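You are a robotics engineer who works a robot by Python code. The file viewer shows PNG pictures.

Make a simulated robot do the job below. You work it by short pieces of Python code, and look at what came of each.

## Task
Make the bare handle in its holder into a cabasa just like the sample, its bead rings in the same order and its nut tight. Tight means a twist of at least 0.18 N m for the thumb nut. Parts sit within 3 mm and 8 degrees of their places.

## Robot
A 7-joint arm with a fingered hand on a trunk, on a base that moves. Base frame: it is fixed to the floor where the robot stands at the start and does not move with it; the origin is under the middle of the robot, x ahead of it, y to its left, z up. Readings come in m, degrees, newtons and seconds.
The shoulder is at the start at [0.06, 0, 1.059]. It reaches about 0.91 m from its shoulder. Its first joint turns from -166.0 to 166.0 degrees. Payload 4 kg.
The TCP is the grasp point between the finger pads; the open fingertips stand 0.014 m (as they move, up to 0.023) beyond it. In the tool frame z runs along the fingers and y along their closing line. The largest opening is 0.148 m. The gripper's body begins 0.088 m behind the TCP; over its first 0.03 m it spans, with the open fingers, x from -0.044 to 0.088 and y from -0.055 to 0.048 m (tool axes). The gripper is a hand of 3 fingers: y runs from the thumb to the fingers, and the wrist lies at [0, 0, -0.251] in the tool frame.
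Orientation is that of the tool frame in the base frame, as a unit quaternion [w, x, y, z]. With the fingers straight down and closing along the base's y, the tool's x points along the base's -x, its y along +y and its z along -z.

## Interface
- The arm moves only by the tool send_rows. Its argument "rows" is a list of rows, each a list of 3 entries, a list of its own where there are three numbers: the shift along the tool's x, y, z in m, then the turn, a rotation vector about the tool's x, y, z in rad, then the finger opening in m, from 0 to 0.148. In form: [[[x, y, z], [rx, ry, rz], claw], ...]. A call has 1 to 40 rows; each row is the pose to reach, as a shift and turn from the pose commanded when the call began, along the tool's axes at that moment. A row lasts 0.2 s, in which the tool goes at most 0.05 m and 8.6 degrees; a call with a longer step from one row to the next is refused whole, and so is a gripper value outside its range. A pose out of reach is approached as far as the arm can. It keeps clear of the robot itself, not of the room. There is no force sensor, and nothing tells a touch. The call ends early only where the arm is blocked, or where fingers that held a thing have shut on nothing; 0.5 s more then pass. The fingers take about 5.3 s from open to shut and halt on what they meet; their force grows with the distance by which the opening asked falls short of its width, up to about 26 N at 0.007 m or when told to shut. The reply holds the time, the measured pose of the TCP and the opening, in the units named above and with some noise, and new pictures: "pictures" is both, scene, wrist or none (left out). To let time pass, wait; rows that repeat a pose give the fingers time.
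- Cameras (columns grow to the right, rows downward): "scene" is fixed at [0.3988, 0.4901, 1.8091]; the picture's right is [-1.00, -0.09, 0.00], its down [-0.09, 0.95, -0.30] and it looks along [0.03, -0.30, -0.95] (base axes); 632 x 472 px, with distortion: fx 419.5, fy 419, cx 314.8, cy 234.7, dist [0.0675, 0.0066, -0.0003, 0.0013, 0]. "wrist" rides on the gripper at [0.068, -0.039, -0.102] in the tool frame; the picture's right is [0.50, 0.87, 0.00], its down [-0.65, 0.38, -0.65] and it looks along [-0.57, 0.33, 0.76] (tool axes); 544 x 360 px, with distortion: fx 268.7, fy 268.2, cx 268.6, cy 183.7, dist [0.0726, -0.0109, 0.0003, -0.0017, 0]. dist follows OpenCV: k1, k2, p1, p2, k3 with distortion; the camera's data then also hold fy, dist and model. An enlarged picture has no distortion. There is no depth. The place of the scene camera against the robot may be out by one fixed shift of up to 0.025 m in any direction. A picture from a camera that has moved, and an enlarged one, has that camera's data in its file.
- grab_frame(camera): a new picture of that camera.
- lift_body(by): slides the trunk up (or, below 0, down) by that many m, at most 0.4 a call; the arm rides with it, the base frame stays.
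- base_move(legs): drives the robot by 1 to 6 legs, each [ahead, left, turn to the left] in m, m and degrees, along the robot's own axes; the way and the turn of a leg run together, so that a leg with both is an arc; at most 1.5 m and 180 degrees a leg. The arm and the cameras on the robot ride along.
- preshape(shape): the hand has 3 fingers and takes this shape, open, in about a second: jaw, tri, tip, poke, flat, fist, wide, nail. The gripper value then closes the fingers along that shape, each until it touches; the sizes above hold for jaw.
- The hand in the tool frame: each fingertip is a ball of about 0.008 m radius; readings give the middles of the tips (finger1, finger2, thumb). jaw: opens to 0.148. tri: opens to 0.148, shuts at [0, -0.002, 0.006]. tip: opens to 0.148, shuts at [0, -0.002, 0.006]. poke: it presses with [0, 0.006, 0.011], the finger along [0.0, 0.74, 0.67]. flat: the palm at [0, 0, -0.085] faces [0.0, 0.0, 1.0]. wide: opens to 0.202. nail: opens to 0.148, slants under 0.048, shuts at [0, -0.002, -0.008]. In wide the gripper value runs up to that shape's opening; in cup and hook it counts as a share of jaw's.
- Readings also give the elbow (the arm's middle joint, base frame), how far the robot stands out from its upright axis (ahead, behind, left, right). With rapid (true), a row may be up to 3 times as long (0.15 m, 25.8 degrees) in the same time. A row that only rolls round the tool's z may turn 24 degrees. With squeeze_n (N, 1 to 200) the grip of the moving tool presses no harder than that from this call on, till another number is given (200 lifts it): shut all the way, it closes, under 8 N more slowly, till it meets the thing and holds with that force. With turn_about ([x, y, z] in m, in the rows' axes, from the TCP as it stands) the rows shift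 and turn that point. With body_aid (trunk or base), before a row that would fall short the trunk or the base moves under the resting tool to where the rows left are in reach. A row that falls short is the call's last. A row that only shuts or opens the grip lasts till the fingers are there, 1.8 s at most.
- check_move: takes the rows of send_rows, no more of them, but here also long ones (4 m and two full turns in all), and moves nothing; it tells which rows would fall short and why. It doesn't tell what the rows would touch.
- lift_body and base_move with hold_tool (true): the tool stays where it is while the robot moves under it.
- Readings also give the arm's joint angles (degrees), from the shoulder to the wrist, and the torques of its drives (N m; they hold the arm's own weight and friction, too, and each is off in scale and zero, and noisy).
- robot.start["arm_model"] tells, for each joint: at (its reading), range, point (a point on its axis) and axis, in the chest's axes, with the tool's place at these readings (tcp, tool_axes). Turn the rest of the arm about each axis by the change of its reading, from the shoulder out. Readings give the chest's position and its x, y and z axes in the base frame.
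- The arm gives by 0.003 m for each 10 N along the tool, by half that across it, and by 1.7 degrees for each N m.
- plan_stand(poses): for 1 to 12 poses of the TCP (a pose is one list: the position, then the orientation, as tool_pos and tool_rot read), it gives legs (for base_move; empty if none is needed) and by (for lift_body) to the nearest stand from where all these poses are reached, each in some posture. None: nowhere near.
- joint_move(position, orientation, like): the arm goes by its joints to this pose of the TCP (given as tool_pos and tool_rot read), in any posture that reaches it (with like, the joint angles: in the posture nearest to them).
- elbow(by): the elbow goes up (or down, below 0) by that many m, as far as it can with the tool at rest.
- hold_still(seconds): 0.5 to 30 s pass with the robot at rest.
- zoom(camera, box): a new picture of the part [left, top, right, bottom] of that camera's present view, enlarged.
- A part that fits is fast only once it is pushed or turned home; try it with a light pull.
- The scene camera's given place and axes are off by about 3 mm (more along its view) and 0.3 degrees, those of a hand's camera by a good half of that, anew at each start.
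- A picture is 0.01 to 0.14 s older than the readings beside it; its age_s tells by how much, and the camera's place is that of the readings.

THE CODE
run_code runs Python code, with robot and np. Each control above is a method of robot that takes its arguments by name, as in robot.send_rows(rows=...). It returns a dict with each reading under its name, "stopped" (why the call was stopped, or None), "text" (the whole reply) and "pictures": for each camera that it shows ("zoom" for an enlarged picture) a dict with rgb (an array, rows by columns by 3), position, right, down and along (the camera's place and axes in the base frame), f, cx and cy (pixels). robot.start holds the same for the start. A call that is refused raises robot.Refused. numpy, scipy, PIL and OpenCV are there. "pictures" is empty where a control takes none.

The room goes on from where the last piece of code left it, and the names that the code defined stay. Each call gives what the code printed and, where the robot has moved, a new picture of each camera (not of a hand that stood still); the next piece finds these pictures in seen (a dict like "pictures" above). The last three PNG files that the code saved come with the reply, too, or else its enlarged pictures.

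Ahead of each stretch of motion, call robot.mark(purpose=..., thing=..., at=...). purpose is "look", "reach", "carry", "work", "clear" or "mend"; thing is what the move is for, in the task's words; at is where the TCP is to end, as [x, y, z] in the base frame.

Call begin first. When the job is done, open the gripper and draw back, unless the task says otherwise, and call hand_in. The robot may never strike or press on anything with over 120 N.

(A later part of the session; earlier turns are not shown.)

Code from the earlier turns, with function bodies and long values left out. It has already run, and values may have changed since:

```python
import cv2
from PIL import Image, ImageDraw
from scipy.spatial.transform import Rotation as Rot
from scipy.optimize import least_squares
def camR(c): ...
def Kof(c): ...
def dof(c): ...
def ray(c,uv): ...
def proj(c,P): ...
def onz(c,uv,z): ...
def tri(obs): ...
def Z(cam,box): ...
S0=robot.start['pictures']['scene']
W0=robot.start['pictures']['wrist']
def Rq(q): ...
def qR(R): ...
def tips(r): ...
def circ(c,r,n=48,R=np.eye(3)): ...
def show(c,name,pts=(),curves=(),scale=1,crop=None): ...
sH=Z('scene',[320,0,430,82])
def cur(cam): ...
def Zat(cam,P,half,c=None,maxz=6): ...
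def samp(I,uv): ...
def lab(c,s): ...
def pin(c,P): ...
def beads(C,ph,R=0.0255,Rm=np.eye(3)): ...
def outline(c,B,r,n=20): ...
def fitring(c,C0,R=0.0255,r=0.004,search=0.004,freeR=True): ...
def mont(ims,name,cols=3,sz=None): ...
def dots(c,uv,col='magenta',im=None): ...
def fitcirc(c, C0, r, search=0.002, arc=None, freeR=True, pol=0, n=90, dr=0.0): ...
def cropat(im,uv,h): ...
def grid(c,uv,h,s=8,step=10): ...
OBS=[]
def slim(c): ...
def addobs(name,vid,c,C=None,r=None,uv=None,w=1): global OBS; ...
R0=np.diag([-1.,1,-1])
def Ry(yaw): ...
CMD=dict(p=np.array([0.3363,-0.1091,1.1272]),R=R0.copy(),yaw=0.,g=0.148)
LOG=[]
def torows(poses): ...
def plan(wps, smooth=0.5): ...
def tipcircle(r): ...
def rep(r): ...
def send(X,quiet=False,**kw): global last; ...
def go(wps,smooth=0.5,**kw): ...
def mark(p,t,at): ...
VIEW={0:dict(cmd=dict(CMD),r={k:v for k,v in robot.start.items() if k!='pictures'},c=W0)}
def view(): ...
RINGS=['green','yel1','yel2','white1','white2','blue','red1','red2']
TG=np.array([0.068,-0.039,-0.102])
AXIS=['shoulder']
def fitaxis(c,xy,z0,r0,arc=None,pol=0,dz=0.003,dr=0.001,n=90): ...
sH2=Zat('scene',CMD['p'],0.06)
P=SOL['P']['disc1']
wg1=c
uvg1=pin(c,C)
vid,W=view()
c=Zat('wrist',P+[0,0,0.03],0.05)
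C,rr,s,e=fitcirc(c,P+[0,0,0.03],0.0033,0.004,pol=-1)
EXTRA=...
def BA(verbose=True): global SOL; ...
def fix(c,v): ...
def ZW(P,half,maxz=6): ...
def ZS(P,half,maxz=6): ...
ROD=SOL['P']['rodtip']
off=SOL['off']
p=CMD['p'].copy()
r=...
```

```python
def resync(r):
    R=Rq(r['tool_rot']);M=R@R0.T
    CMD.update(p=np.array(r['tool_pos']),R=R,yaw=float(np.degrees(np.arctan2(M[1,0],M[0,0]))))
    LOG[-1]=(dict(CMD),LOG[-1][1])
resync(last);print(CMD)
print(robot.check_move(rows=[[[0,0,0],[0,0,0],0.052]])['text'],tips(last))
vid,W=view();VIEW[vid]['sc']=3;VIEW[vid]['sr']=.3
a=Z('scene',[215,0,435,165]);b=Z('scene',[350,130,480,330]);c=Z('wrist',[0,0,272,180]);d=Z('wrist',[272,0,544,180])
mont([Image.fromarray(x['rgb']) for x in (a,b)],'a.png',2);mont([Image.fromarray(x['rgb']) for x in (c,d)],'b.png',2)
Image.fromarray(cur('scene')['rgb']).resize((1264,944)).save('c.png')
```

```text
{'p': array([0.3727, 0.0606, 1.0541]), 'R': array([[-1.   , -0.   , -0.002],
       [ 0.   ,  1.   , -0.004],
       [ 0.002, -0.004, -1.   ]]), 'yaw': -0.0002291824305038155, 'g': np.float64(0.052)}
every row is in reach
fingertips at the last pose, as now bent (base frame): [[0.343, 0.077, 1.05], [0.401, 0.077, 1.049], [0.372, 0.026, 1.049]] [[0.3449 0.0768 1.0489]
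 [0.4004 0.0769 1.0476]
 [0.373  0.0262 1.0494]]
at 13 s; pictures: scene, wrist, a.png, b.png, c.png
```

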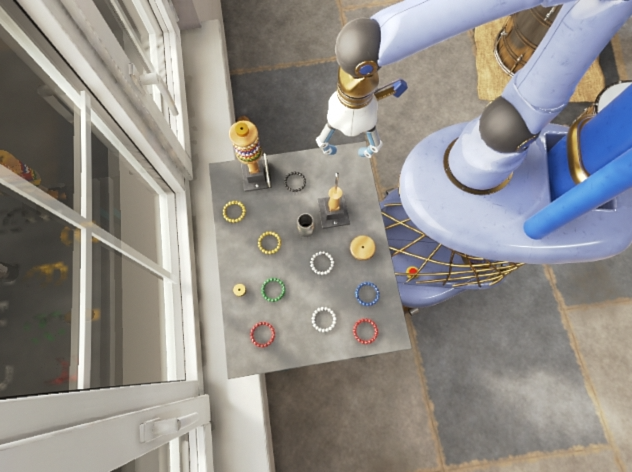

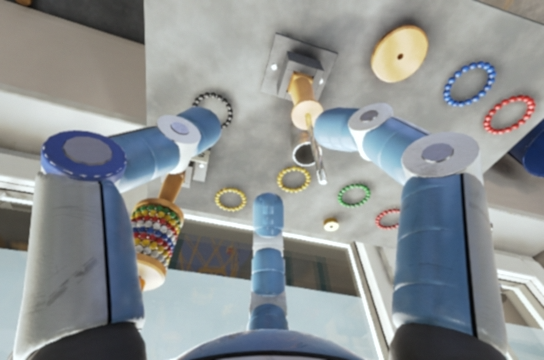

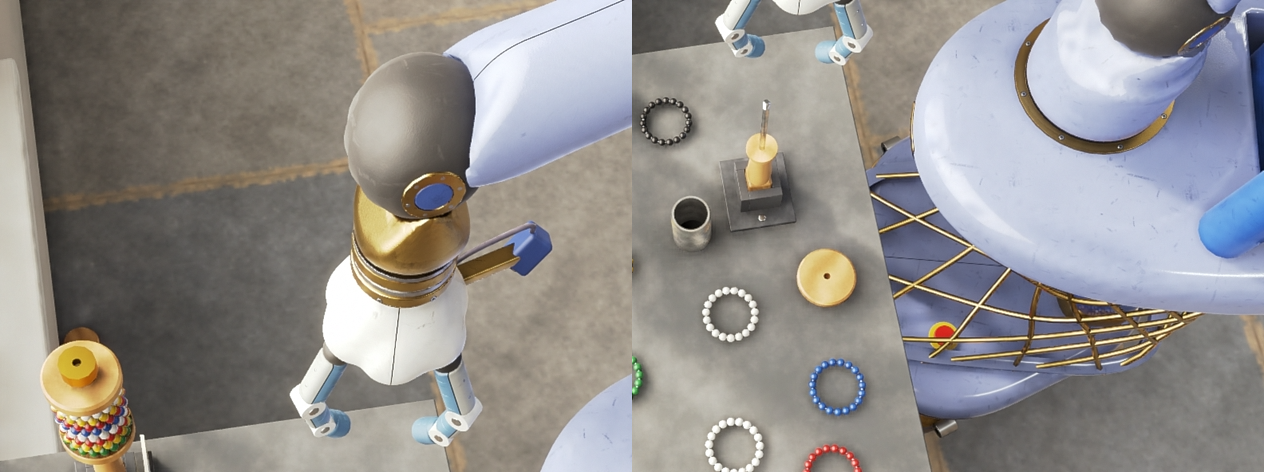

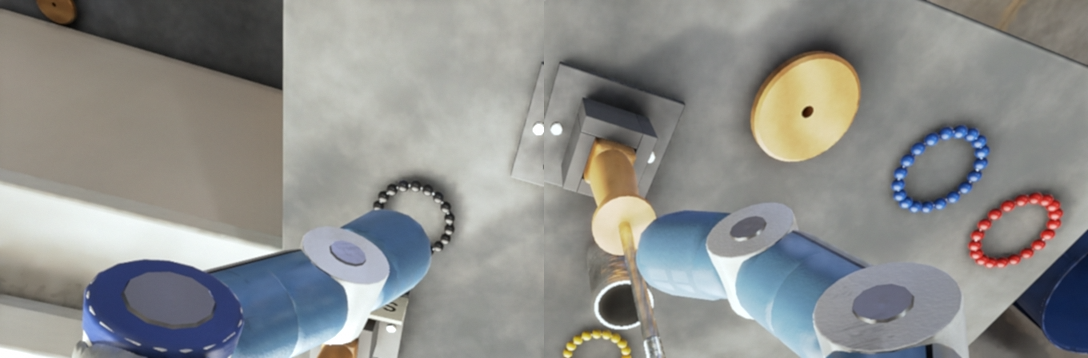

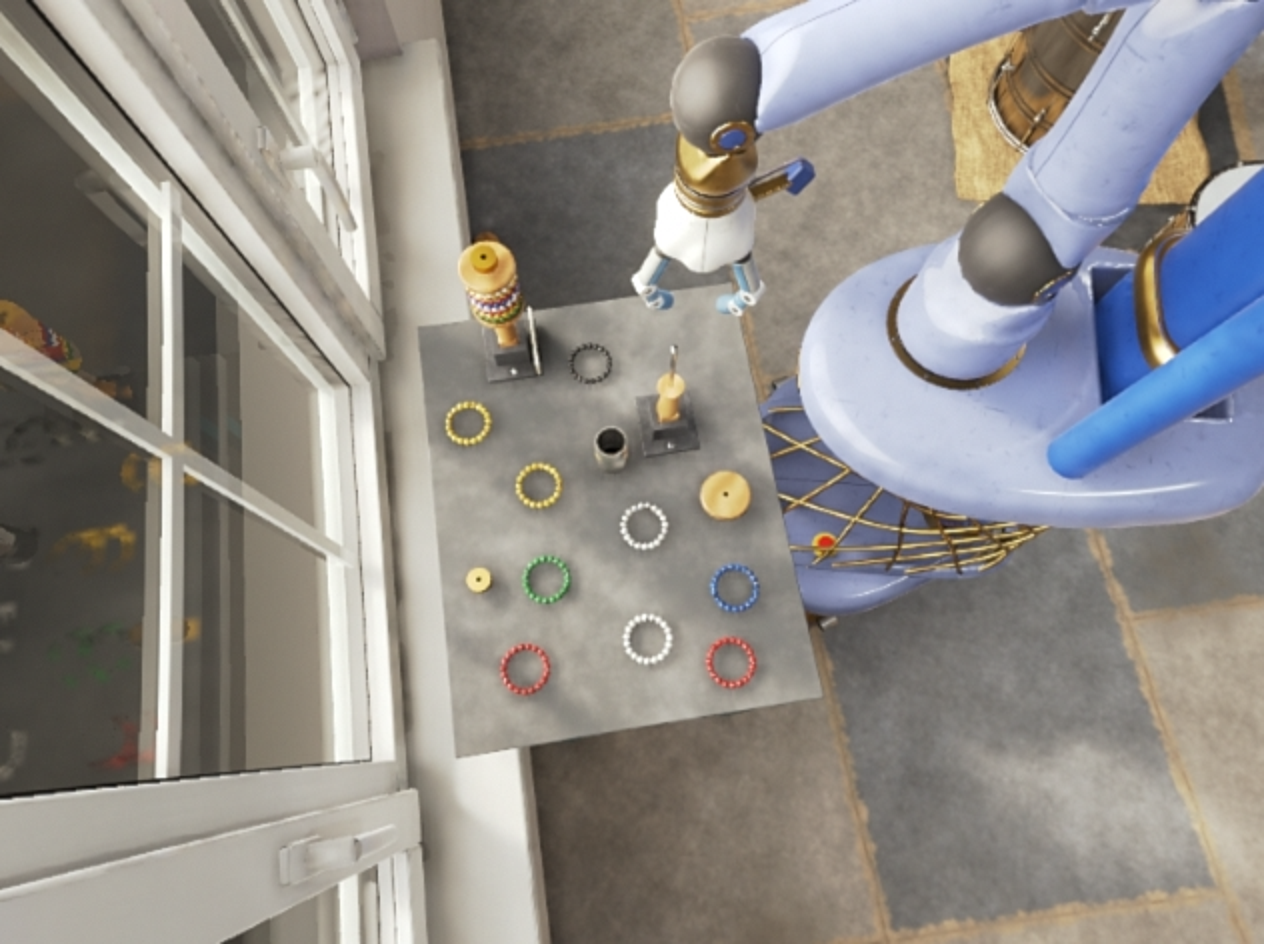

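```python
a=fix(Z('scene',[215,100,275,145]),'S');b=fix(Z('wrist',[0,0,75,50]),vid)
P,e=tri([(fix(S0,'S'),(242.5,121)),(fix(W,vid),(28,3))]);print(P,e)
mont([grid(a,pin(a,P),80,4,20),grid(b,(pin(b,P)[0],80),80,4,20)],'a.png',2)
```

```text
[ 0.8273 -0.5618  0.0909] [np.float64(0.005378470632801127), np.float64(0.005378470632801288)]
at 13 s; pictures: a.png
```

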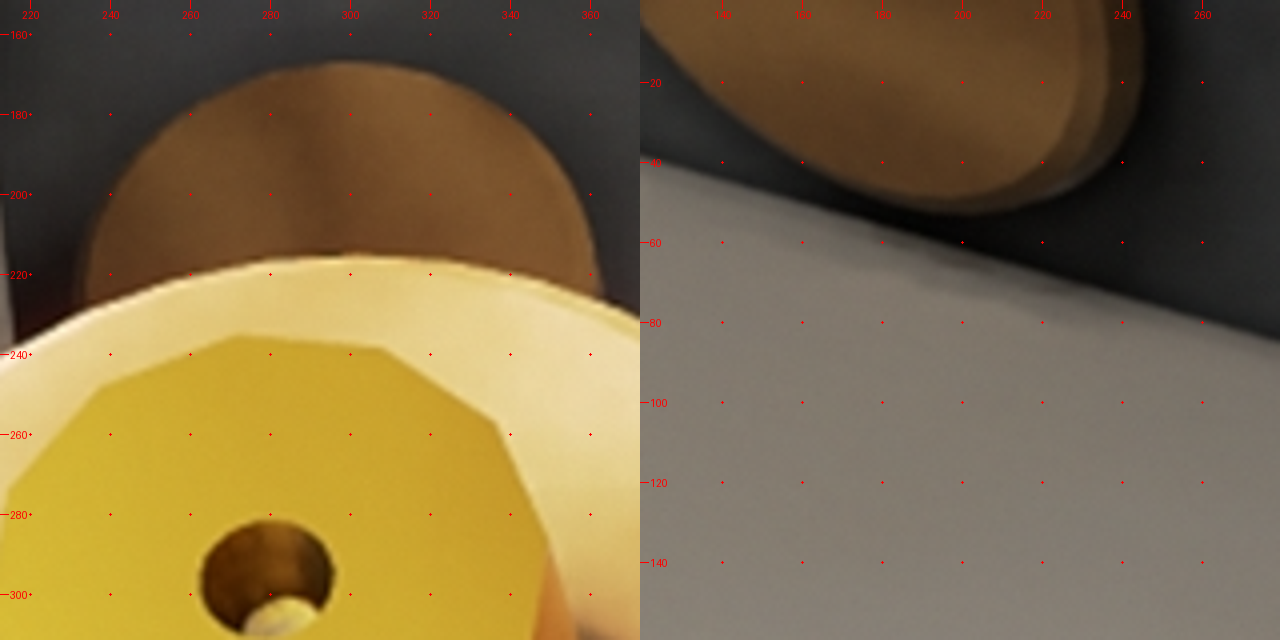

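```python
SF=fix(S0,'S');WF=fix(W,vid);W0F=fix(W0,0)
def plane(c,a,b):
    n=np.cross(ray(c,a),ray(c,b));n/=np.linalg.norm(n);return n,n@c['position']
def lineat(p1,p2,y):
    return np.linalg.solve(np.array([p1[0],p2[0],[0,1,0]]),[p1[1],p2[1],y])
print('disc',onz(a,(298,223),0.017),onz(WF,(28,2),0.017))
print('table corners',[onz(SF,np.array(u)/2,0.799) for u in [(418,326),(730,284),(821,697),(456,757)]])
print('floor line wrist',onz(WF,(0,5),0),onz(WF,(141,45),0),onz(W0F,(0,13),0),onz(W0F,(260,90),0))
print('floor line scene',[onz(SF,np.array(u)/2,0) for u in [(441,5),(462,160),(470,240),(530,750),(543,940)]])
a1=Z('scene',[150,0,310,130]);a2=Z('scene',[180,340,340,472]);a3=Z('scene',[400,0,632,175]);a4=Z('scene',[370,170,632,370])
mont([Image.fromarray(x['rgb']) for x in (a1,a2,a3,a4)],'a.png',2)
Image.fromarray(W0['rgb']).resize((1088,720)).rotate(180).save('b.png')
for yaw in (0,):
    print(robot.plan_stand(poses=[[0.84,-0.60,0.02]+qR(Ry(yaw)),[0.84,-0.60,0.2]+qR(Ry(yaw))])['text'])
```

```text
disc [ 0.8442 -0.6128  0.017 ] [ 0.8571 -0.5959  0.017 ]
table corners [array([0.72  , 0.0052, 0.799 ]), array([ 0.318 , -0.0912,  0.799 ]), array([0.1897, 0.428 , 0.799 ]), array([0.5913, 0.5269, 0.799 ])]
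floor line wrist [ 0.9249 -0.683   0.    ] [ 0.8011 -0.2543  0.    ] [ 0.9567 -0.892   0.    ] [0.7085 0.0689 0.    ]
floor line scene [array([ 1.0601, -1.3172,  0.    ]), array([ 0.9405, -0.8506,  0.    ]), array([ 0.8895, -0.6267,  0.    ]), array([0.6007, 0.5313, 0.    ]), array([0.5344, 0.8572, 0.    ])]
legs: [[0.45, -0.45, 0.0]]
by: -0.4
at 13 s; pictures: scene, wrist, a.png, b.png
```

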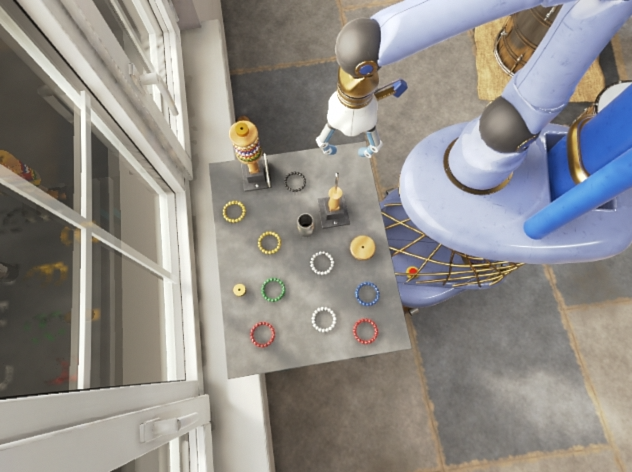

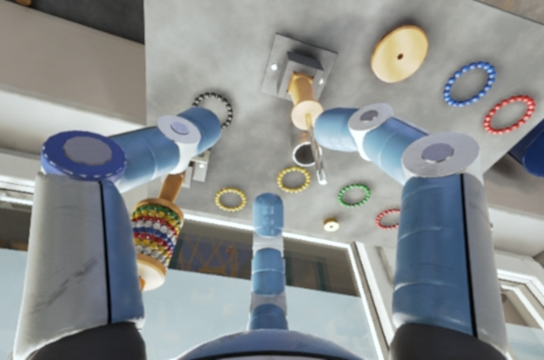

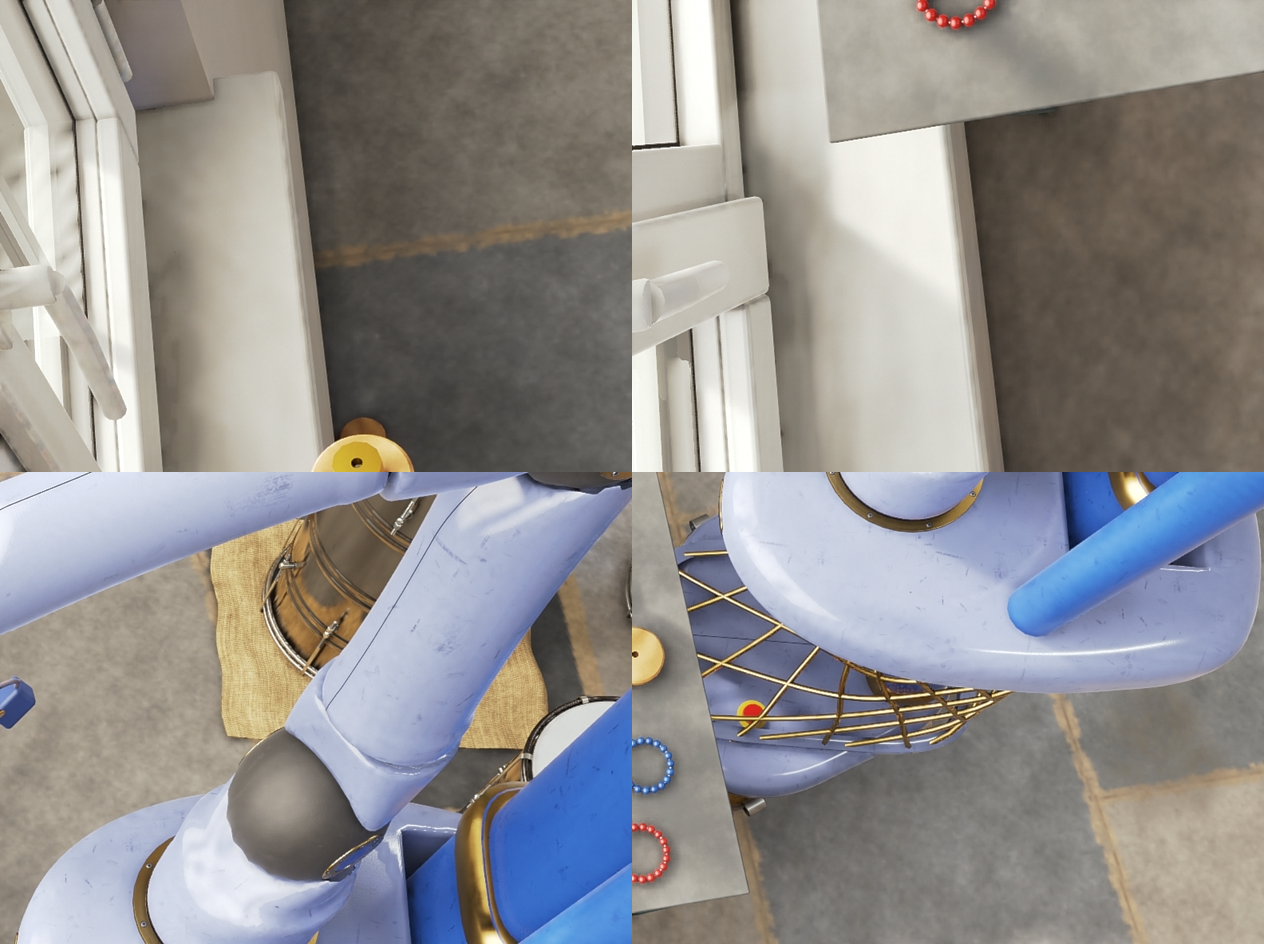

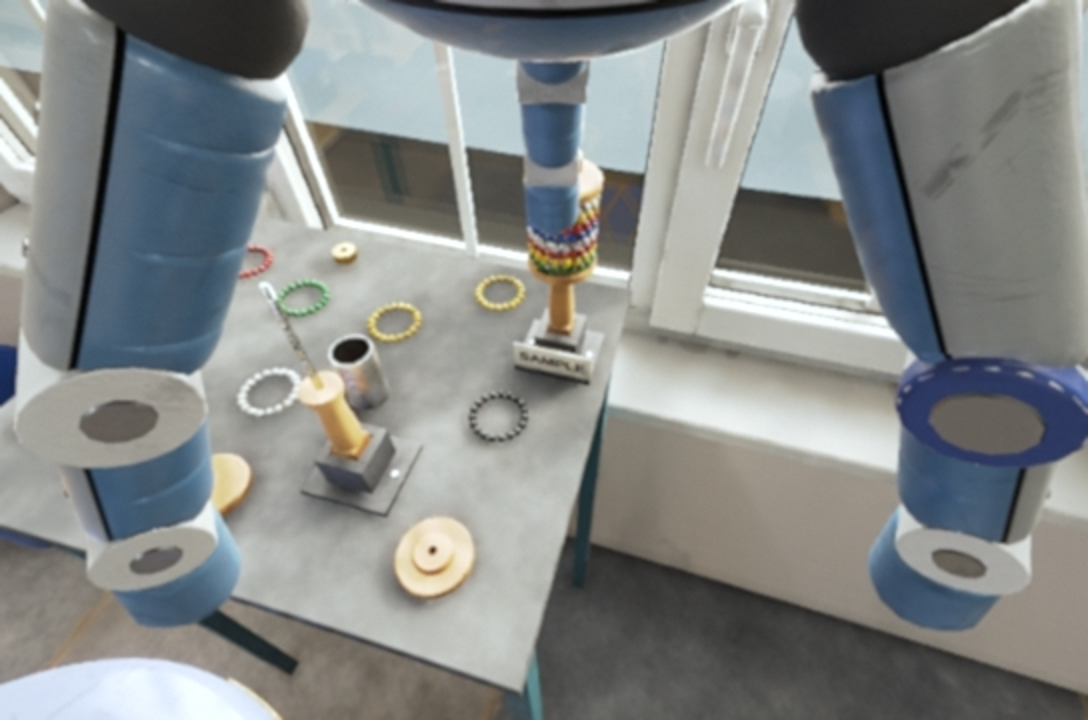

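```python
def topmap(c,z,x0,x1,y0,y1,res=0.002,step=0.2):
    xs=np.arange(x0,x1,res);ys=np.arange(y1,y0,-res);X,Y=np.meshgrid(xs,ys)
    P=np.c_[X.ravel(),Y.ravel(),np.full(X.size,z)];uv=proj(c,P).astype(np.float32)
    Q=(P-c['position'])@camR(c);uv[(Q[:,2]<=0)|(np.hypot(Q[:,0],Q[:,1])>1.5*Q[:,2])]=-10;uv=uv.reshape(*X.shape,2)
    im=Image.fromarray(cv2.remap(c['rgb'],uv[...,0],uv[...,1],cv2.INTER_CUBIC));d=ImageDraw.Draw(im)
    for x in np.arange(np.ceil(x0/step)*step,x1,step): d.line([(x-x0)/res,0,(x-x0)/res,im.size[1]],fill=(0,255,0));d.text(((x-x0)/res+2,2),'%.2f'%x,fill='red')
    for y in np.arange(np.ceil(y0/step)*step,y1,step): d.line([0,(y1-y)/res,im.size[0],(y1-y)/res],fill=(0,255,0));d.text((2,(y1-y)/res+2),'%.2f'%y,fill='red')
    return im
topmap(SF,0,-0.9,1.2,-1.4,0.7).save('a.png')
ims=[]
for k in ['blue','red1','green','yel2','yel1']:
    P=SOL['P'][k];c=ZW(P,0.04);C,ph,R,s=fitring(c,P,R=0.0249,search=0.003);print(k,(C-P)*1e3,round(R,5),round(s,2));addobs(k,vid,c,C,R)
    uv,nn,ok=outline(c,beads(C,ph,R),0.004);ims.append(dots(c,uv[ok]))
P=SOL['P']['nut'];c=ZW(P,0.02);C,rr,s,e=fitcirc(c,P,0.0031,0.004,pol=-1);addobs('nut',vid,c,C);ims.append(dots(c,e))
P=tri([(SF,(363,246.5)),(WF,(403,56))])[0]
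for v,c in ((vid,ZW(P,0.04)),('S',ZS(P,0.04))):
    C,rr,s,e=fitcirc(c,P,0.0033,0.003,pol=-1);addobs('disc2',v,c,C);ims.append(dots(c,e));print(C,rr)
    if v!='S': wdisc2=c
P=SOL['P']['rodtip'];rw6=ZW(P,0.012);ims.append(grid(rw6,pin(rw6,P),45,6));mont(ims[:-1],'b.png',4,(408,270));ims[-1].save('c.png');print(vid,pin(rw6,P))
```

```text
blue [ 0.8143 -0.897   0.    ] 0.02479 4.01
red1 [ 0.9496 -1.3453  0.    ] 0.0248 4.34
green [ 0.1499 -1.2539  0.    ] 0.02476 4.16
yel2 [ 0.3817 -0.7061  0.    ] 0.02481 5.24
yel1 [ 0.3018 -0.5565  0.    ] 0.02484 5.51
[0.3108 0.2015 0.8206] 0.0032967092479983706
[0.3103 0.2049 0.8206] 0.003289863644152088
6 [273.6407 179.013 ]
at 13 s; pictures: a.png, b.png, c.png
```

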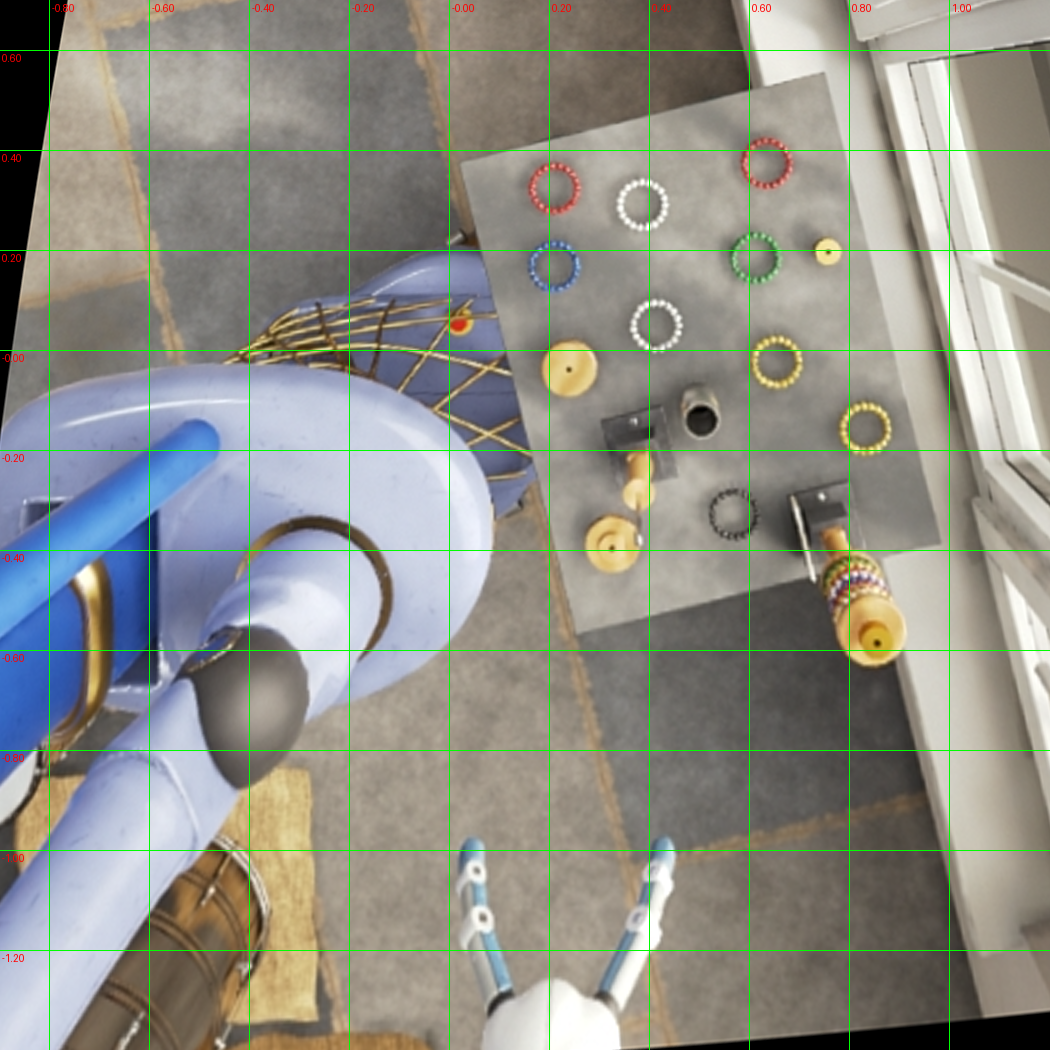

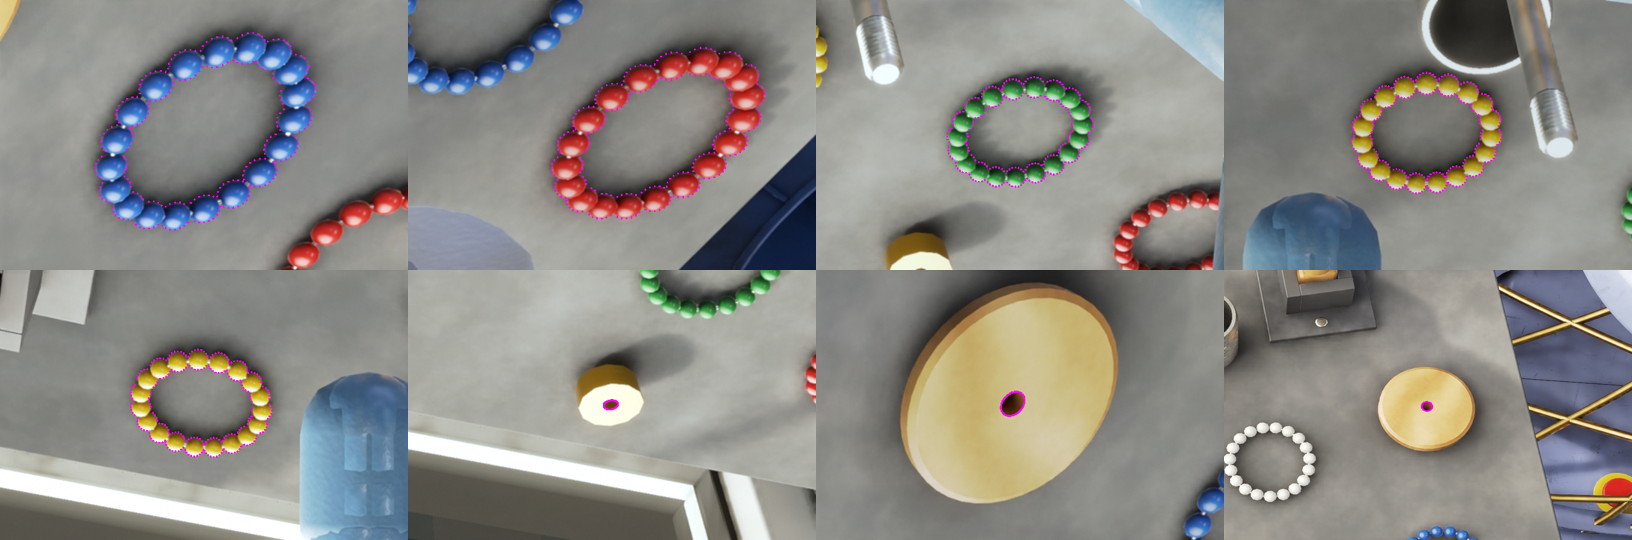

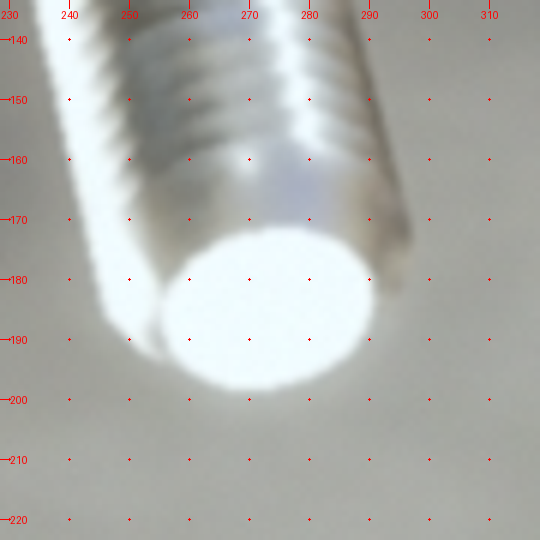

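```python
addobs('rodtip',6,rw6,uv=(273,184.6));BA()
print(W['position']-CMD['p'])
b=ZW(tips(last)[2]+[0,-0.01,0.006],0.022);c=ZW(tips(last)[0]+[-0.008,0.005,0.006],0.022);d=ZW(tips(last)[1]+[0.008,0.005,0.006],0.022)
a=ZS(CMD['p']+[0,0.02,0.01],0.02,maxz=9)
mont([Image.fromarray(x['rgb']) for x in (b,c,d,a)],'a.png',2,(680,450))
mont([grid(sH,(100,340),55,6),grid(sH,(530,365),55,6)],'b.png',2)
```

```text
S [  1.79   2.06 -18.4   -0.13  -0.11  -0.44] +- [2.5  3.1  2.58 0.15 0.11 0.14]
H [ 0.97 -1.05 -2.65 -0.26  0.17 -0.1 ] +- [0.73 0.59 0.97 0.07 0.07 0.12]
G [ 0.   -0.2  -0.11] +- [0.23 0.25 0.24]
off [ 0.26  0.07 -0.92] +- [0.26 0.27 0.29]
ring [804.    24.94] +- [0.7  0.06]
blue [293.29 314.42 804.  ] +- [0.94 1.   0.7 ]
disc1 [357.07   9.75 816.9 ] +- [0.58 0.55 0.81]
disc1g [358.18  10.47 816.91] +- [0.56 0.56 0.83]
disc2 [310.42 204.39 816.98] +- [0.78 0.8  0.91]
green [515.67 323.31 804.  ] +- [1.02 1.04 0.7 ]
nut [593.28 331.76 815.97] +- [1.1  1.11 0.84]
red1 [293.96 400.17 804.  ] +- [1.09 1.18 0.7 ]
red2 [528.02 427.44 804.  ] +- [1.22 1.25 0.7 ]
rodtip [ 387.92  113.45 1018.81] +- [0.71 0.68 0.89]
shoulder [387.88 113.45 920.41] +- [0.7  0.68 0.88]
tubetop [451.93 166.3  866.73] +- [0.78 0.77 0.89]
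white1 [405.15 249.04 804.  ] +- [0.85 0.87 0.7 ]
white2 [390.72 382.3  804.  ] +- [1.08 1.13 0.7 ]
yel1 [635.84 134.75 804.  ] +- [0.97 0.92 0.7 ]
yel2 [538.03 208.42 804.  ] +- [0.89 0.88 0.7 ]
cost 26.4 n 129 worst [('rodtip', 0, array([0.06, 0.16])), ('green', 0, array([-0.02, -0.16])), ('disc1', 0, array([ 0.07, -0.13]))]
[-0.0676 -0.0404  0.1014]
at 13 s; pictures: a.png, b.png
```

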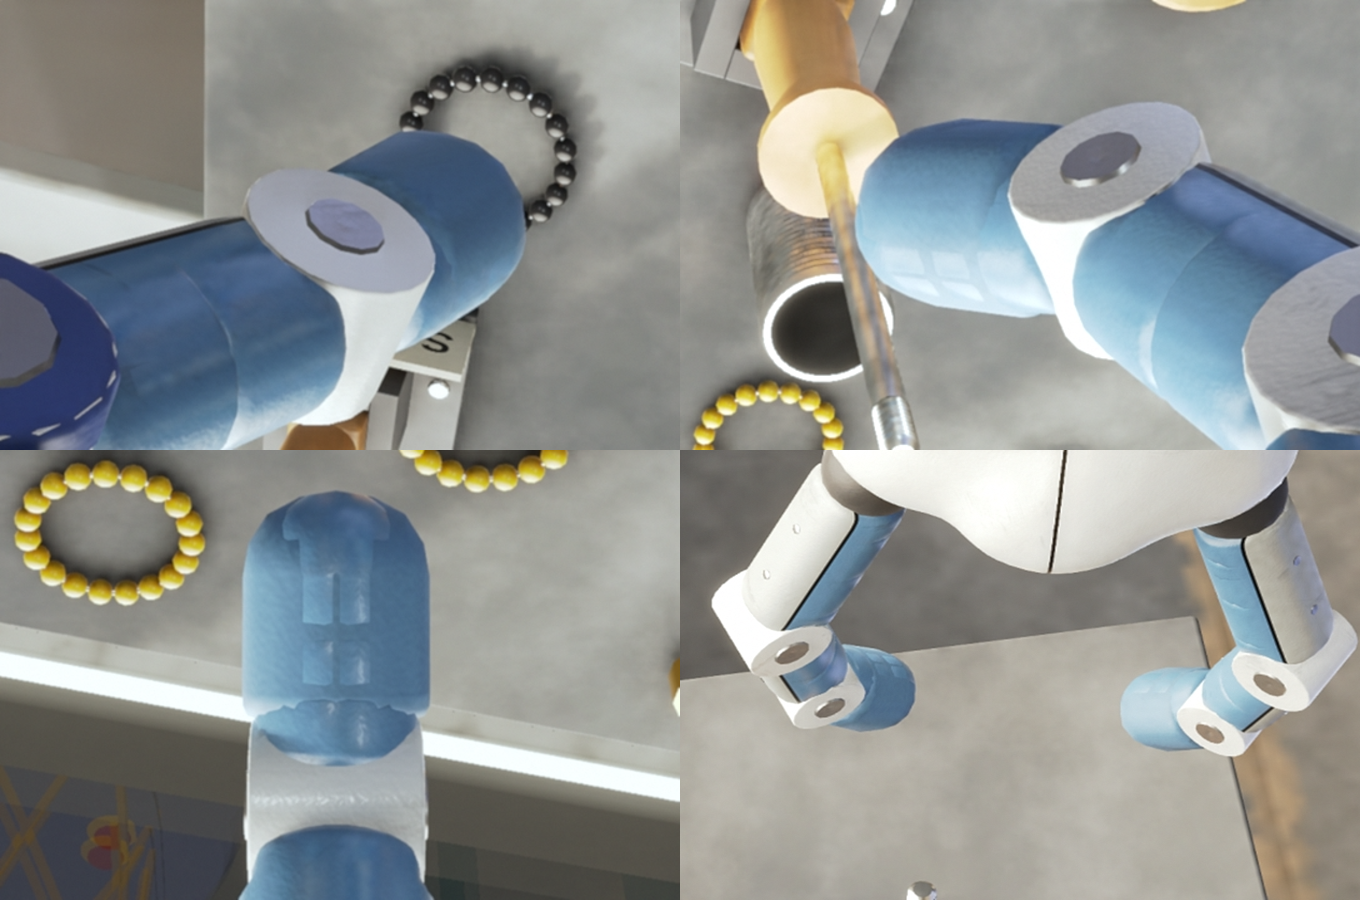

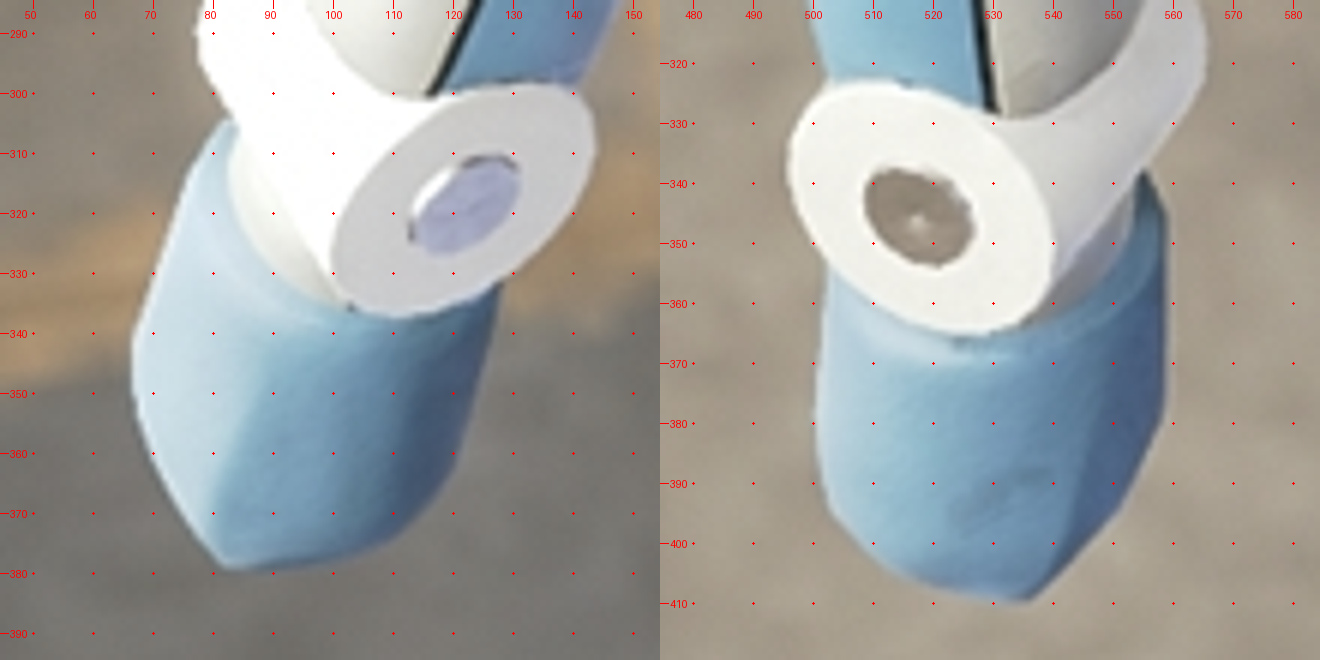

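```python
FAZ=np.radians([30,150,-90])
def fpt(tl,i,rr,z,w):
    u=np.array([np.cos(FAZ[i]),np.sin(FAZ[i]),0]);t=np.array([-u[1],u[0],0])
    return tl[0]+tl[1]@(rr*u+w*t+[0,0,z])
def hinge(tl,obs,x0):
    f=lambda x:np.concatenate([(proj(c,fpt(tl,i,x[0],x[1],s*x[2]))-uv)/c['f']*np.linalg.norm(c['position']-tl[0])*1e3 for c,i,s,uv in obs])
    m=least_squares(f,x0);return np.round(m.x*1e3,1),np.round(m.fun,1)
tl=SOL['tl'][6];WF=fix(W,6)
print('distal',hinge(tl,[(a,0,1,(491.7,296.8)),(a,1,-1,(138.5,269.6)),(b,2,1,(276,178.4)),(c,0,-1,(336,125.6))],[.045,-.005,.009]))
print('middle',hinge(tl,[(a,0,1,(547.4,244.4)),(a,1,-1,(103.2,211.9)),(WF,2,1,(83,150)),(WF,0,-1,(435,152))],[.06,-.03,.011]))
tl=SOL['tl'][0];W0F=fix(W0,0);h=fix(sH,'S')
print('open distal',hinge(tl,[(h,0,1,(517.7,345.7)),(h,1,-1,(122,319)),(W0F,2,1,(64,77.5)),(W0F,0,-1,(465.5,79))],[.08,-.01,.009]))
print('open middle',hinge(tl,[(h,0,1,(506,258)),(h,1,-1,(162.5,234.5)),(W0F,2,1,(50.5,146.5)),(W0F,0,-1,(484.5,148.5))],[.07,-.04,.011]))
tl=SOL['tl'][2];W2F=fix(VIEW[2]['c'],2);h=fix(sH2,'S')
print('74 distal',hinge(tl,[(h,0,1,(427,292)),(h,1,-1,(206,275)),(W2F,2,1,(157,118)),(W2F,0,-1,(395.5,105))],[.055,-.01,.009]))
print('74 middle',hinge(tl,[(h,0,1,(446.5,265.5)),(h,1,-1,(198.5,246)),(W2F,2,1,(60,148)),(W2F,0,-1,(461,150))],[.07,-.04,.011]))
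```

```text
distal (array([46.8, -4.4,  4.5]), array([-0.5, -1.5, -0.5, -1.1, -3.3, -4. , -3.3,  1.9]))
middle (array([ 59.1, -44.9,  10.8]), array([-0.3,  0.8, -0.6,  0.8,  3.8,  1. ,  3.8,  0. ]))
open distal (array([ 78.3, -16.3,   9.1]), array([-0.2,  0.2,  0.1,  0.3,  0.5,  0.3,  0.8,  0.1]))
open middle (array([ 66.6, -47.5,   9.6]), array([-0.4,  0.5, -0.1,  0.8, -0.8,  0.9, -0.6, -0. ]))
74 distal (array([56. , -5.9,  4.6]), array([-0.6, -1. , -0.4, -0.9, -4.5, -4. , -4.5,  2.6]))
74 middle (array([ 63.7, -46.5,   9.9]), array([-0.3,  0.9, -0.8,  1.2,  3. ,  1.1,  2.8,  0.1]))
at 13 s; pictures: none, as the robot has not moved
```

```python
def hinge1(tl,c,i,w,uv,x0):
    m=least_squares(lambda x:proj(c,fpt(tl,i,x[0],x[1],w))-uv,x0);return np.round(m.x*1e3,1)
tl=SOL['tl'][6]
print('distal',hinge(tl,[(a,0,1,(491.7,296.8)),(a,1,-1,(138.5,269.6)),(c,0,-1,(336,125.6))],[.045,-.005,.009]),hinge1(tl,b,2,.0088,(276,178.4),[.04,0]))
print('middle',hinge(tl,[(a,0,1,(547.4,244.4)),(a,1,-1,(103.2,211.9)),(WF,0,-1,(435,152))],[.06,-.03,.011]),hinge1(tl,WF,2,.0098,(83,150),[.06,-.03]))
tl=SOL['tl'][2]
print('74 distal',hinge(tl,[(h,0,1,(427,292)),(h,1,-1,(206,275)),(W2F,0,-1,(395.5,105))],[.055,-.01,.009]),hinge1(tl,W2F,2,.0088,(157,118),[.04,0]))
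print('74 middle',hinge(tl,[(h,0,1,(446.5,265.5)),(h,1,-1,(198.5,246)),(W2F,0,-1,(461,150))],[.07,-.04,.011]),hinge1(tl,W2F,2,.0098,(60,148),[.06,-.03]))
for l in LOG: print(l[1]['grip_width'],[(round(1e3*np.hypot(t[0],t[1]),1),round(1e3*t[2],1)) for t in l[1]['fingertips']])
```

```text
distal (array([ 49. , -11.4,   9.2]), array([-0.4, -0.2, -0.3,  0.2,  0.1,  0.1])) [ 42.9 -14.3]
middle (array([ 58.1, -42.3,   9. ]), array([-0.5,  0.2, -0.6,  0.3, -0. ,  0.4])) [ 61.1 -44.2]
74 distal (array([ 58. , -12.4,   8.6]), array([-0.3,  0.4, -0.3,  0.5,  0. ,  0.7])) [ 51.  -14.7]
74 middle (array([ 63. , -45. ,   8.9]), array([-0.5,  0.3, -0.7,  0.6, -0.1,  0.6])) [ 65.  -46.3]
0.0855 [(np.float64(49.6), 5.9), (np.float64(49.9), 6.1), (np.float64(52.1), 5.2)]
0.0733 [(np.float64(44.9), 6.4), (np.float64(45.2), 5.9), (np.float64(44.5), 6.1)]
0.0681 [(np.float64(41.7), 6.4), (np.float64(41.7), 5.7), (np.float64(42.2), 5.8)]
0.0557 [(np.float64(33.6), 5.1), (np.float64(33.6), 4.4), (np.float64(34.7), 5.2)]
0.0555 [(np.float64(33.6), 5.1), (np.float64(33.6), 4.4), (np.float64(34.7), 5.2)]
0.052 [(np.float64(32.2), 5.2), (np.float64(32.1), 6.4), (np.float64(34.4), 4.8)]
at 13 s; pictures: none, as the robot has not moved
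```

```python
EXTRA[2]=lambda P,tl:[(P['green'][2]-0.004-0.7973)/.0012,(P['disc1'][2]-P['green'][2]-0.013)/.0005]
BA(['S','H','ring','rodtip'])
SF=fix(S0,'S')
AM=robot.start['arm_model'];AP=np.array(AM['point']);AA=np.array(AM['axis']);AA/=np.linalg.norm(AA,axis=1)[:,None];AQ=np.array(AM['at']);AR=np.array(AM['range'])
def FK(q):
    R=np.eye(3);t=np.zeros(3);pts=[];axs=[]
    for i in range(7):
        pts.append(R@AP[i]+t);axs.append(R@AA[i])
        Ri=cv2.Rodrigues(AA[i]*np.radians(q[i]-AQ[i]))[0];t=t+R@(AP[i]-Ri@AP[i]);R=R@Ri
    return R@np.array(AM['tcp'])+t,R@np.array(AM['tool_axes']).T,np.array(pts),np.array(axs)
def IK(p,R,chest,q0):
    def f(q):
        a,B,_,_=FK(q);return np.r_[(a+chest-p)*1e3,Rot.from_matrix(B@R.T).as_rotvec()*200,q[2]*0.02]
    m=least_squares(f,q0,bounds=(AR[:,0],AR[:,1]));return np.round(m.x,1),round(np.linalg.norm(m.fun[:6]),2)
NW=np.array([np.cos(np.radians(13.7)),np.sin(np.radians(13.7)),0]);TW=np.array([-NW[1],NW[0],0])
def Rt(yaw,tilt): return Rot.from_rotvec(-TW*np.radians(tilt)).as_matrix()@Ry(yaw)   # tilt>0: the fingers point toward the wall
print(Rt(-136.3,66)[:,2])
DF=np.array([0.85,-0.605,0]);WP=DF+0.04*NW
for D in (0.62,0.65,0.68):
    B=WP-D*NW;ch=B+[0,0,0.565];print(D,B)
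    print('  pick',IK(WP-.055*NW+[0,0,.017],Rt(-76.3,0),ch,[-14,90,0,40,0,40,0]))
    print('  lean',IK(WP-.028*NW+[0,0,.032],Rt(-136.3,66),ch,[-14,100,0,70,0,-60,50]))
    print('  pull',IK(WP-.09*NW+[0,0,.06],Rt(-136.3,15),ch,[-14,90,0,60,0,10,50]))
poses=[list(WP-.055*NW+[0,0,.017])+qR(Rt(-76.3,0)),list(WP-.028*NW+[0,0,.032])+qR(Rt(-136.3,66))]
print(robot.plan_stand(poses=[[float(x) for x in p] for p in poses])['text'])
# sill edge from two cameras
W0F=fix(W0,0)
p1=plane(W0F,((1088-610)/2,(720-405)/2),((1088-890)/2,(720-470)/2));p2=plane(SF,(221,30),(259,380))
print('sill',lineat(p1,p2,-0.3),lineat(p1,p2,-0.6),(lineat(p1,p2,-0.6)-WP)@NW)
print('legs',onz(W0F,((1088-580)/2,(720-585)/2),0),onz(W0F,((1088-295)/2,(720-668)/2),0))
```

```text
S [  1.64   2.36 -20.19  -0.13  -0.12  -0.44] +- [2.5  3.09 2.55 0.15 0.11 0.14]
H [ 1.14 -1.12 -0.28 -0.26  0.16 -0.09] +- [0.73 0.59 1.12 0.07 0.07 0.12]
ring [801.28  24.96] +- [1.02 0.06]
rodtip [ 387.87  113.47 1016.3 ] +- [0.71 0.68 1.1 ]
cost 25.5 n 129 worst [('rodtip', 0, array([0.05, 0.16])), ('green', 0, array([-0.01, -0.16])), ('disc1', 0, array([ 0.07, -0.11]))]
[ 0.8876  0.2164 -0.4067]
0.62 [ 0.2865 -0.7424  0.    ]
  pick (array([-15.3,  87.1,   0. ,  68.1,   0. ,  24.8,   1.6]), np.float64(0.0))
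  lean (array([-16.4, 102.1,   0. ,  87.3,   2.5, -75.3,  60.4]), np.float64(0.0))
  pull (array([-15.7,  74.6,   0. ,  98.9,   3.5,  -8.5,  58.5]), np.float64(0.0))
0.65 [ 0.2574 -0.7495  0.    ]
  pick (array([-15.2,  90.8,   0. ,  57.5,   0. ,  31.7,   1.5]), np.float64(0.0))
  lean (array([-16.1, 102.1,   0. ,  82. ,   2.4, -70.1,  60.2]), np.float64(0.0))
  pull (array([-15.6,  76. ,   0. ,  92.3,   8.5,  -3.3,  53.4]), np.float64(0.0))
0.68 [ 0.2282 -0.7566  0.    ]
  pick (array([-15.1,  96.4,  -0. ,  43.4,   0. ,  40.1,   1.4]), np.float64(0.0))
  lean (array([-15.9, 102.5,   0. ,  76.1,   2.3, -64.6,  59.9]), np.float64(0.0))
  pull (array([-15.4,  77.8,  -0. ,  85. , -11.7,   2.2,  73.4]), np.float64(0.0))
legs: None
by: None
sill [ 0.7438 -0.3     0.6339] [ 0.8151 -0.6     0.639 ] -0.07267774359378064
legs [ 0.6352 -0.0019  0.    ] [0.2229 0.4136 0.    ]
at 13 s; pictures: scene, wrist
```

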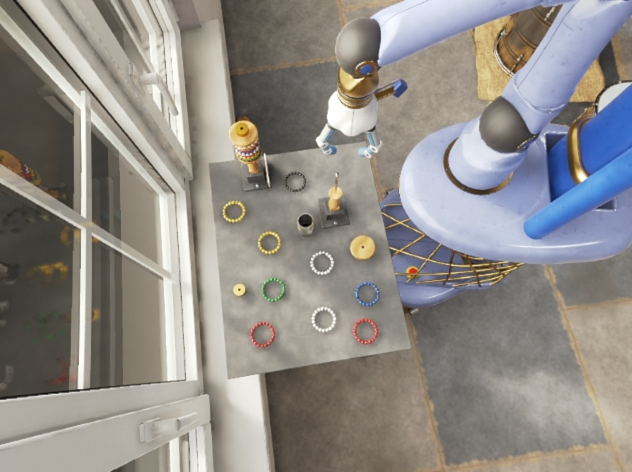

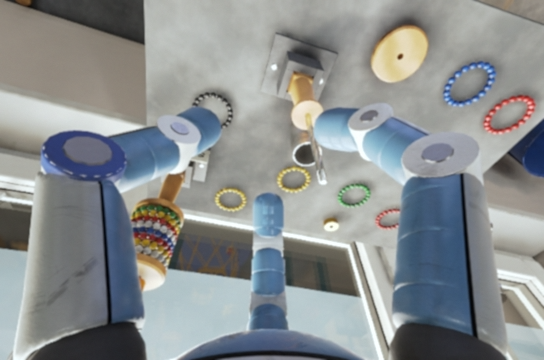

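```python
def ps(*pr): return robot.plan_stand(poses=[[float(x) for x in list(p)+qR(R)] for p,R in pr])['text'].replace('\n',' ')
print('pick',ps((WP-.055*NW+[0,0,.017],Rt(-76.3,0))))
for t in (20,40,50,60,66,75,90): print(t,ps((WP-.028*NW+[0,0,.032],Rt(-136.3,t))))
for z in (0.05,0.08,0.12): print(z,ps((WP-.028*NW+[0,0,z],Rt(-136.3,66))))
# the same poses relative to the present chest (trunk 0.494 higher)
for D in (0.62,0.66,0.70,0.74,0.78):
    B=WP-D*NW;sh=-B+[0,0,0.494]
    for nm,p,R in (('pick',WP-.055*NW+[0,0,.017],Rt(-76.3,0)),('lean60',WP-.028*NW+[0,0,.032],Rt(-136.3,60)),('lean66',WP-.028*NW+[0,0,.032],Rt(-136.3,66))):
        print(D,nm,robot.check_move(rows=torows([(WP-.1*NW+[0,0,.1]+sh,Rt(-76.3,0),.06),(p+sh,R,.06)]))['text'].split('\n')[:-1])
```

```text
pick legs: [[0.525, -0.375, 0.0]] by: -0.4
20 legs: [[0.45, -0.375, 0.0]] by: -0.4
40 legs: [[0.45, -0.45, 0.0]] by: -0.4
50 legs: [[0.375, -0.525, 0.0]] by: -0.4
60 legs: [[0.375, -0.525, 0.0]] by: -0.4
66 legs: None by: None
75 legs: None by: None
90 legs: None by: None
0.05 legs: [[0.375, -0.45, 0.0]] by: -0.4
0.08 legs: [[0.375, -0.45, 0.0]] by: -0.4
0.12 legs: [[0.375, -0.45, 0.0]] by: -0.4
0.62 pick ['every row is in reach']
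0.62 lean60 ['every row is in reach']
0.62 lean66 ['every row is in reach']
0.66 pick ['every row is in reach']
0.66 lean60 ['every row is in reach']
0.66 lean66 ['every row is in reach']
0.7 pick ['every row is in reach']
0.7 lean60 ['every row is in reach']
0.7 lean66 ['every row is in reach']
0.74 pick ['would fall short: row 2 (row 2: the arm is stretched; short by 0.035 m and 0.0 degrees; the last pose is in reach with the trunk moved by -0.1 m; with body_aid the robot looks for a place from which the rows are in reach)']
0.74 lean60 ['every row is in reach']
0.74 lean66 ['every row is in reach']
0.78 pick ['would fall short: row 2 (row 2: the arm is stretched; short by 0.083 m and 0.0 degrees; no clear posture reaches the last pose from here; it does with the base 0.1 m ahead and 0.0 to the left and the trunk moved by -0.15; with body_aid the robot looks for a place from which the rows are in reach)']
0.78 lean60 ['every row is in reach']
0.78 lean66 ['every row is in reach']
at 13 s; pictures: scene, wrist
```

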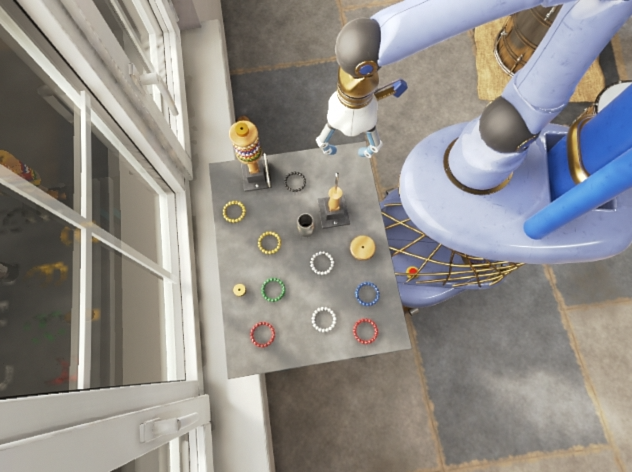

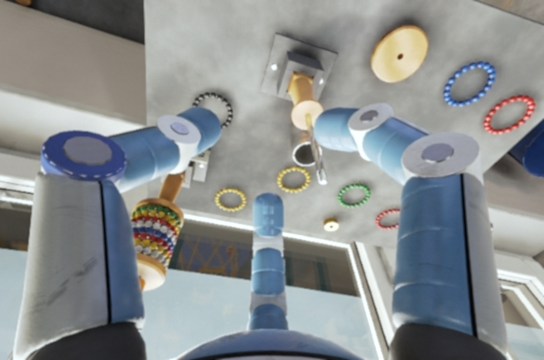

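```python
mark('mend','lower wooden disc (fallen to the floor)',[0.835,-0.61,0.02])
r=robot.base_move(legs=[[-0.02,-0.42,0],[0.26,-0.30,0]]);last=r
print(r['text']);print(slim(r['pictures']['scene']))
```

```text
time: 18.5
tool_pos: [0.6061, -0.6653, 1.0551]
tool_rot: [-0.001, -0.001, 1.0, 0.0]
grip_width: 0.0525
shape: jaw
fingertips: [[0.0296, 0.0169, 0.0052], [-0.0281, 0.0169, 0.0059], [0.0004, -0.0341, 0.007]]
joint angles: [-33.7, -5.6, -21.2, 118.0, -2.2, 67.2, -76.6]
joint torques: [0.09, -5.74, 0.64, -6.18, -0.18, -0.08, 0.08]
elbow: [0.3022, -0.7352, 1.3973]
trunk travel left (down, up): [-0.494, 0.096]
robot x, y, heading: [0.235, -0.7271, 0.3]
stands out: [0.438, 0.336, 0.336, 0.303]
chest position: [0.2334, -0.725, 1.0585]
chest axes: [[1.0, -0.0016, 0.0001], [0.0016, 1.0, -0.0002], [-0.0001, 0.0002, 1.0]]
{'position': array([0.3988, 0.4901, 1.8091]), 'right': array([-0.9958, -0.0916,  0.    ]), 'down': array([-0.0873,  0.9496, -0.3012]), 'along': array([ 0.0276, -0.2999, -0.9536]), 'f': 419.5, 'cx': 314.8, 'cy': 234.7, 'fy': 419.0, 'dist': array([ 0.0675,  0.0066, -0.0003,  0.0013,  0.    ]), 'model': 'radial', 'age_s': 0.092}
at 19 s; pictures: scene, wrist
```

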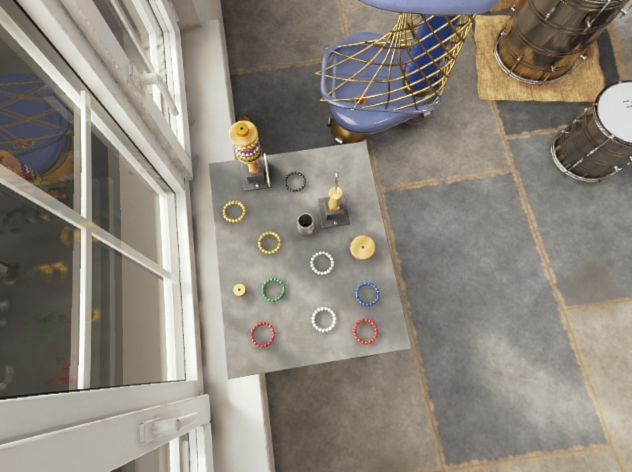

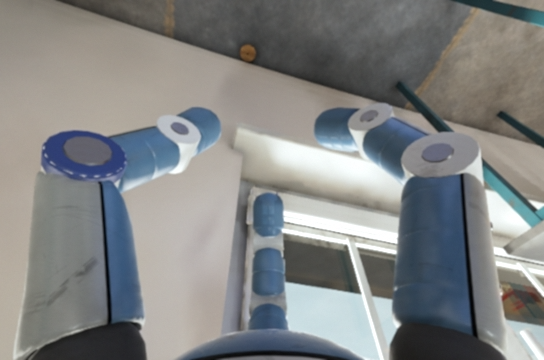

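```python
FT='fingertips at the last pose, as now bent (base frame)'
def cm(sh,rv=(0,0,0)): return np.array(robot.check_move(rows=[[list(map(float,sh)),list(map(float,rv)),float(CMD['g'])]])[FT])
t0=cm([0,0,0]);print(t0,cm([0,0,0]))
M=np.array([(cm(3.5*e)-t0).mean(0)/3.5 for e in np.eye(3)]).T;print(M)
tm=np.mean([cm([0,0,0],rv).mean(0) for rv in ([0,0,0],[np.pi,0,0],[0,np.pi,0],[0,0,np.pi])],0);print(tm,last['tool_pos'])
```

```text
[[ 0.577 -0.649  1.05 ]
 [ 0.635 -0.649  1.049]
 [ 0.606 -0.7    1.049]] [[ 0.577 -0.649  1.05 ]
 [ 0.635 -0.649  1.049]
 [ 0.606 -0.7    1.049]]
Traceback (most recent call last):
  File "code29", line 5, in <module>
    M=np.array([(cm(3.5*e)-t0).mean(0)/3.5 for e in np.eye(3)]).T;print(M)
                 ~~^^^^^^^
  File "code29", line 3, in cm
    def cm(sh,rv=(0,0,0)): return np.array(robot.check_move(rows=[[list(map(float,sh)),list(map(float,rv)),float(CMD['g'])]])[FT])
                                           ~~~~~~~~~~~~~~~~^^^^^^^^^^^^^^^^^^^^^^^^^^^^^^^^^^^^^^^^^^^^^^^^^^^^^^^^^^^^^^^^^^
Refused: 3.5 is not a number from -1.5 to 1.5
at 19 s; pictures: scene, wrist
```

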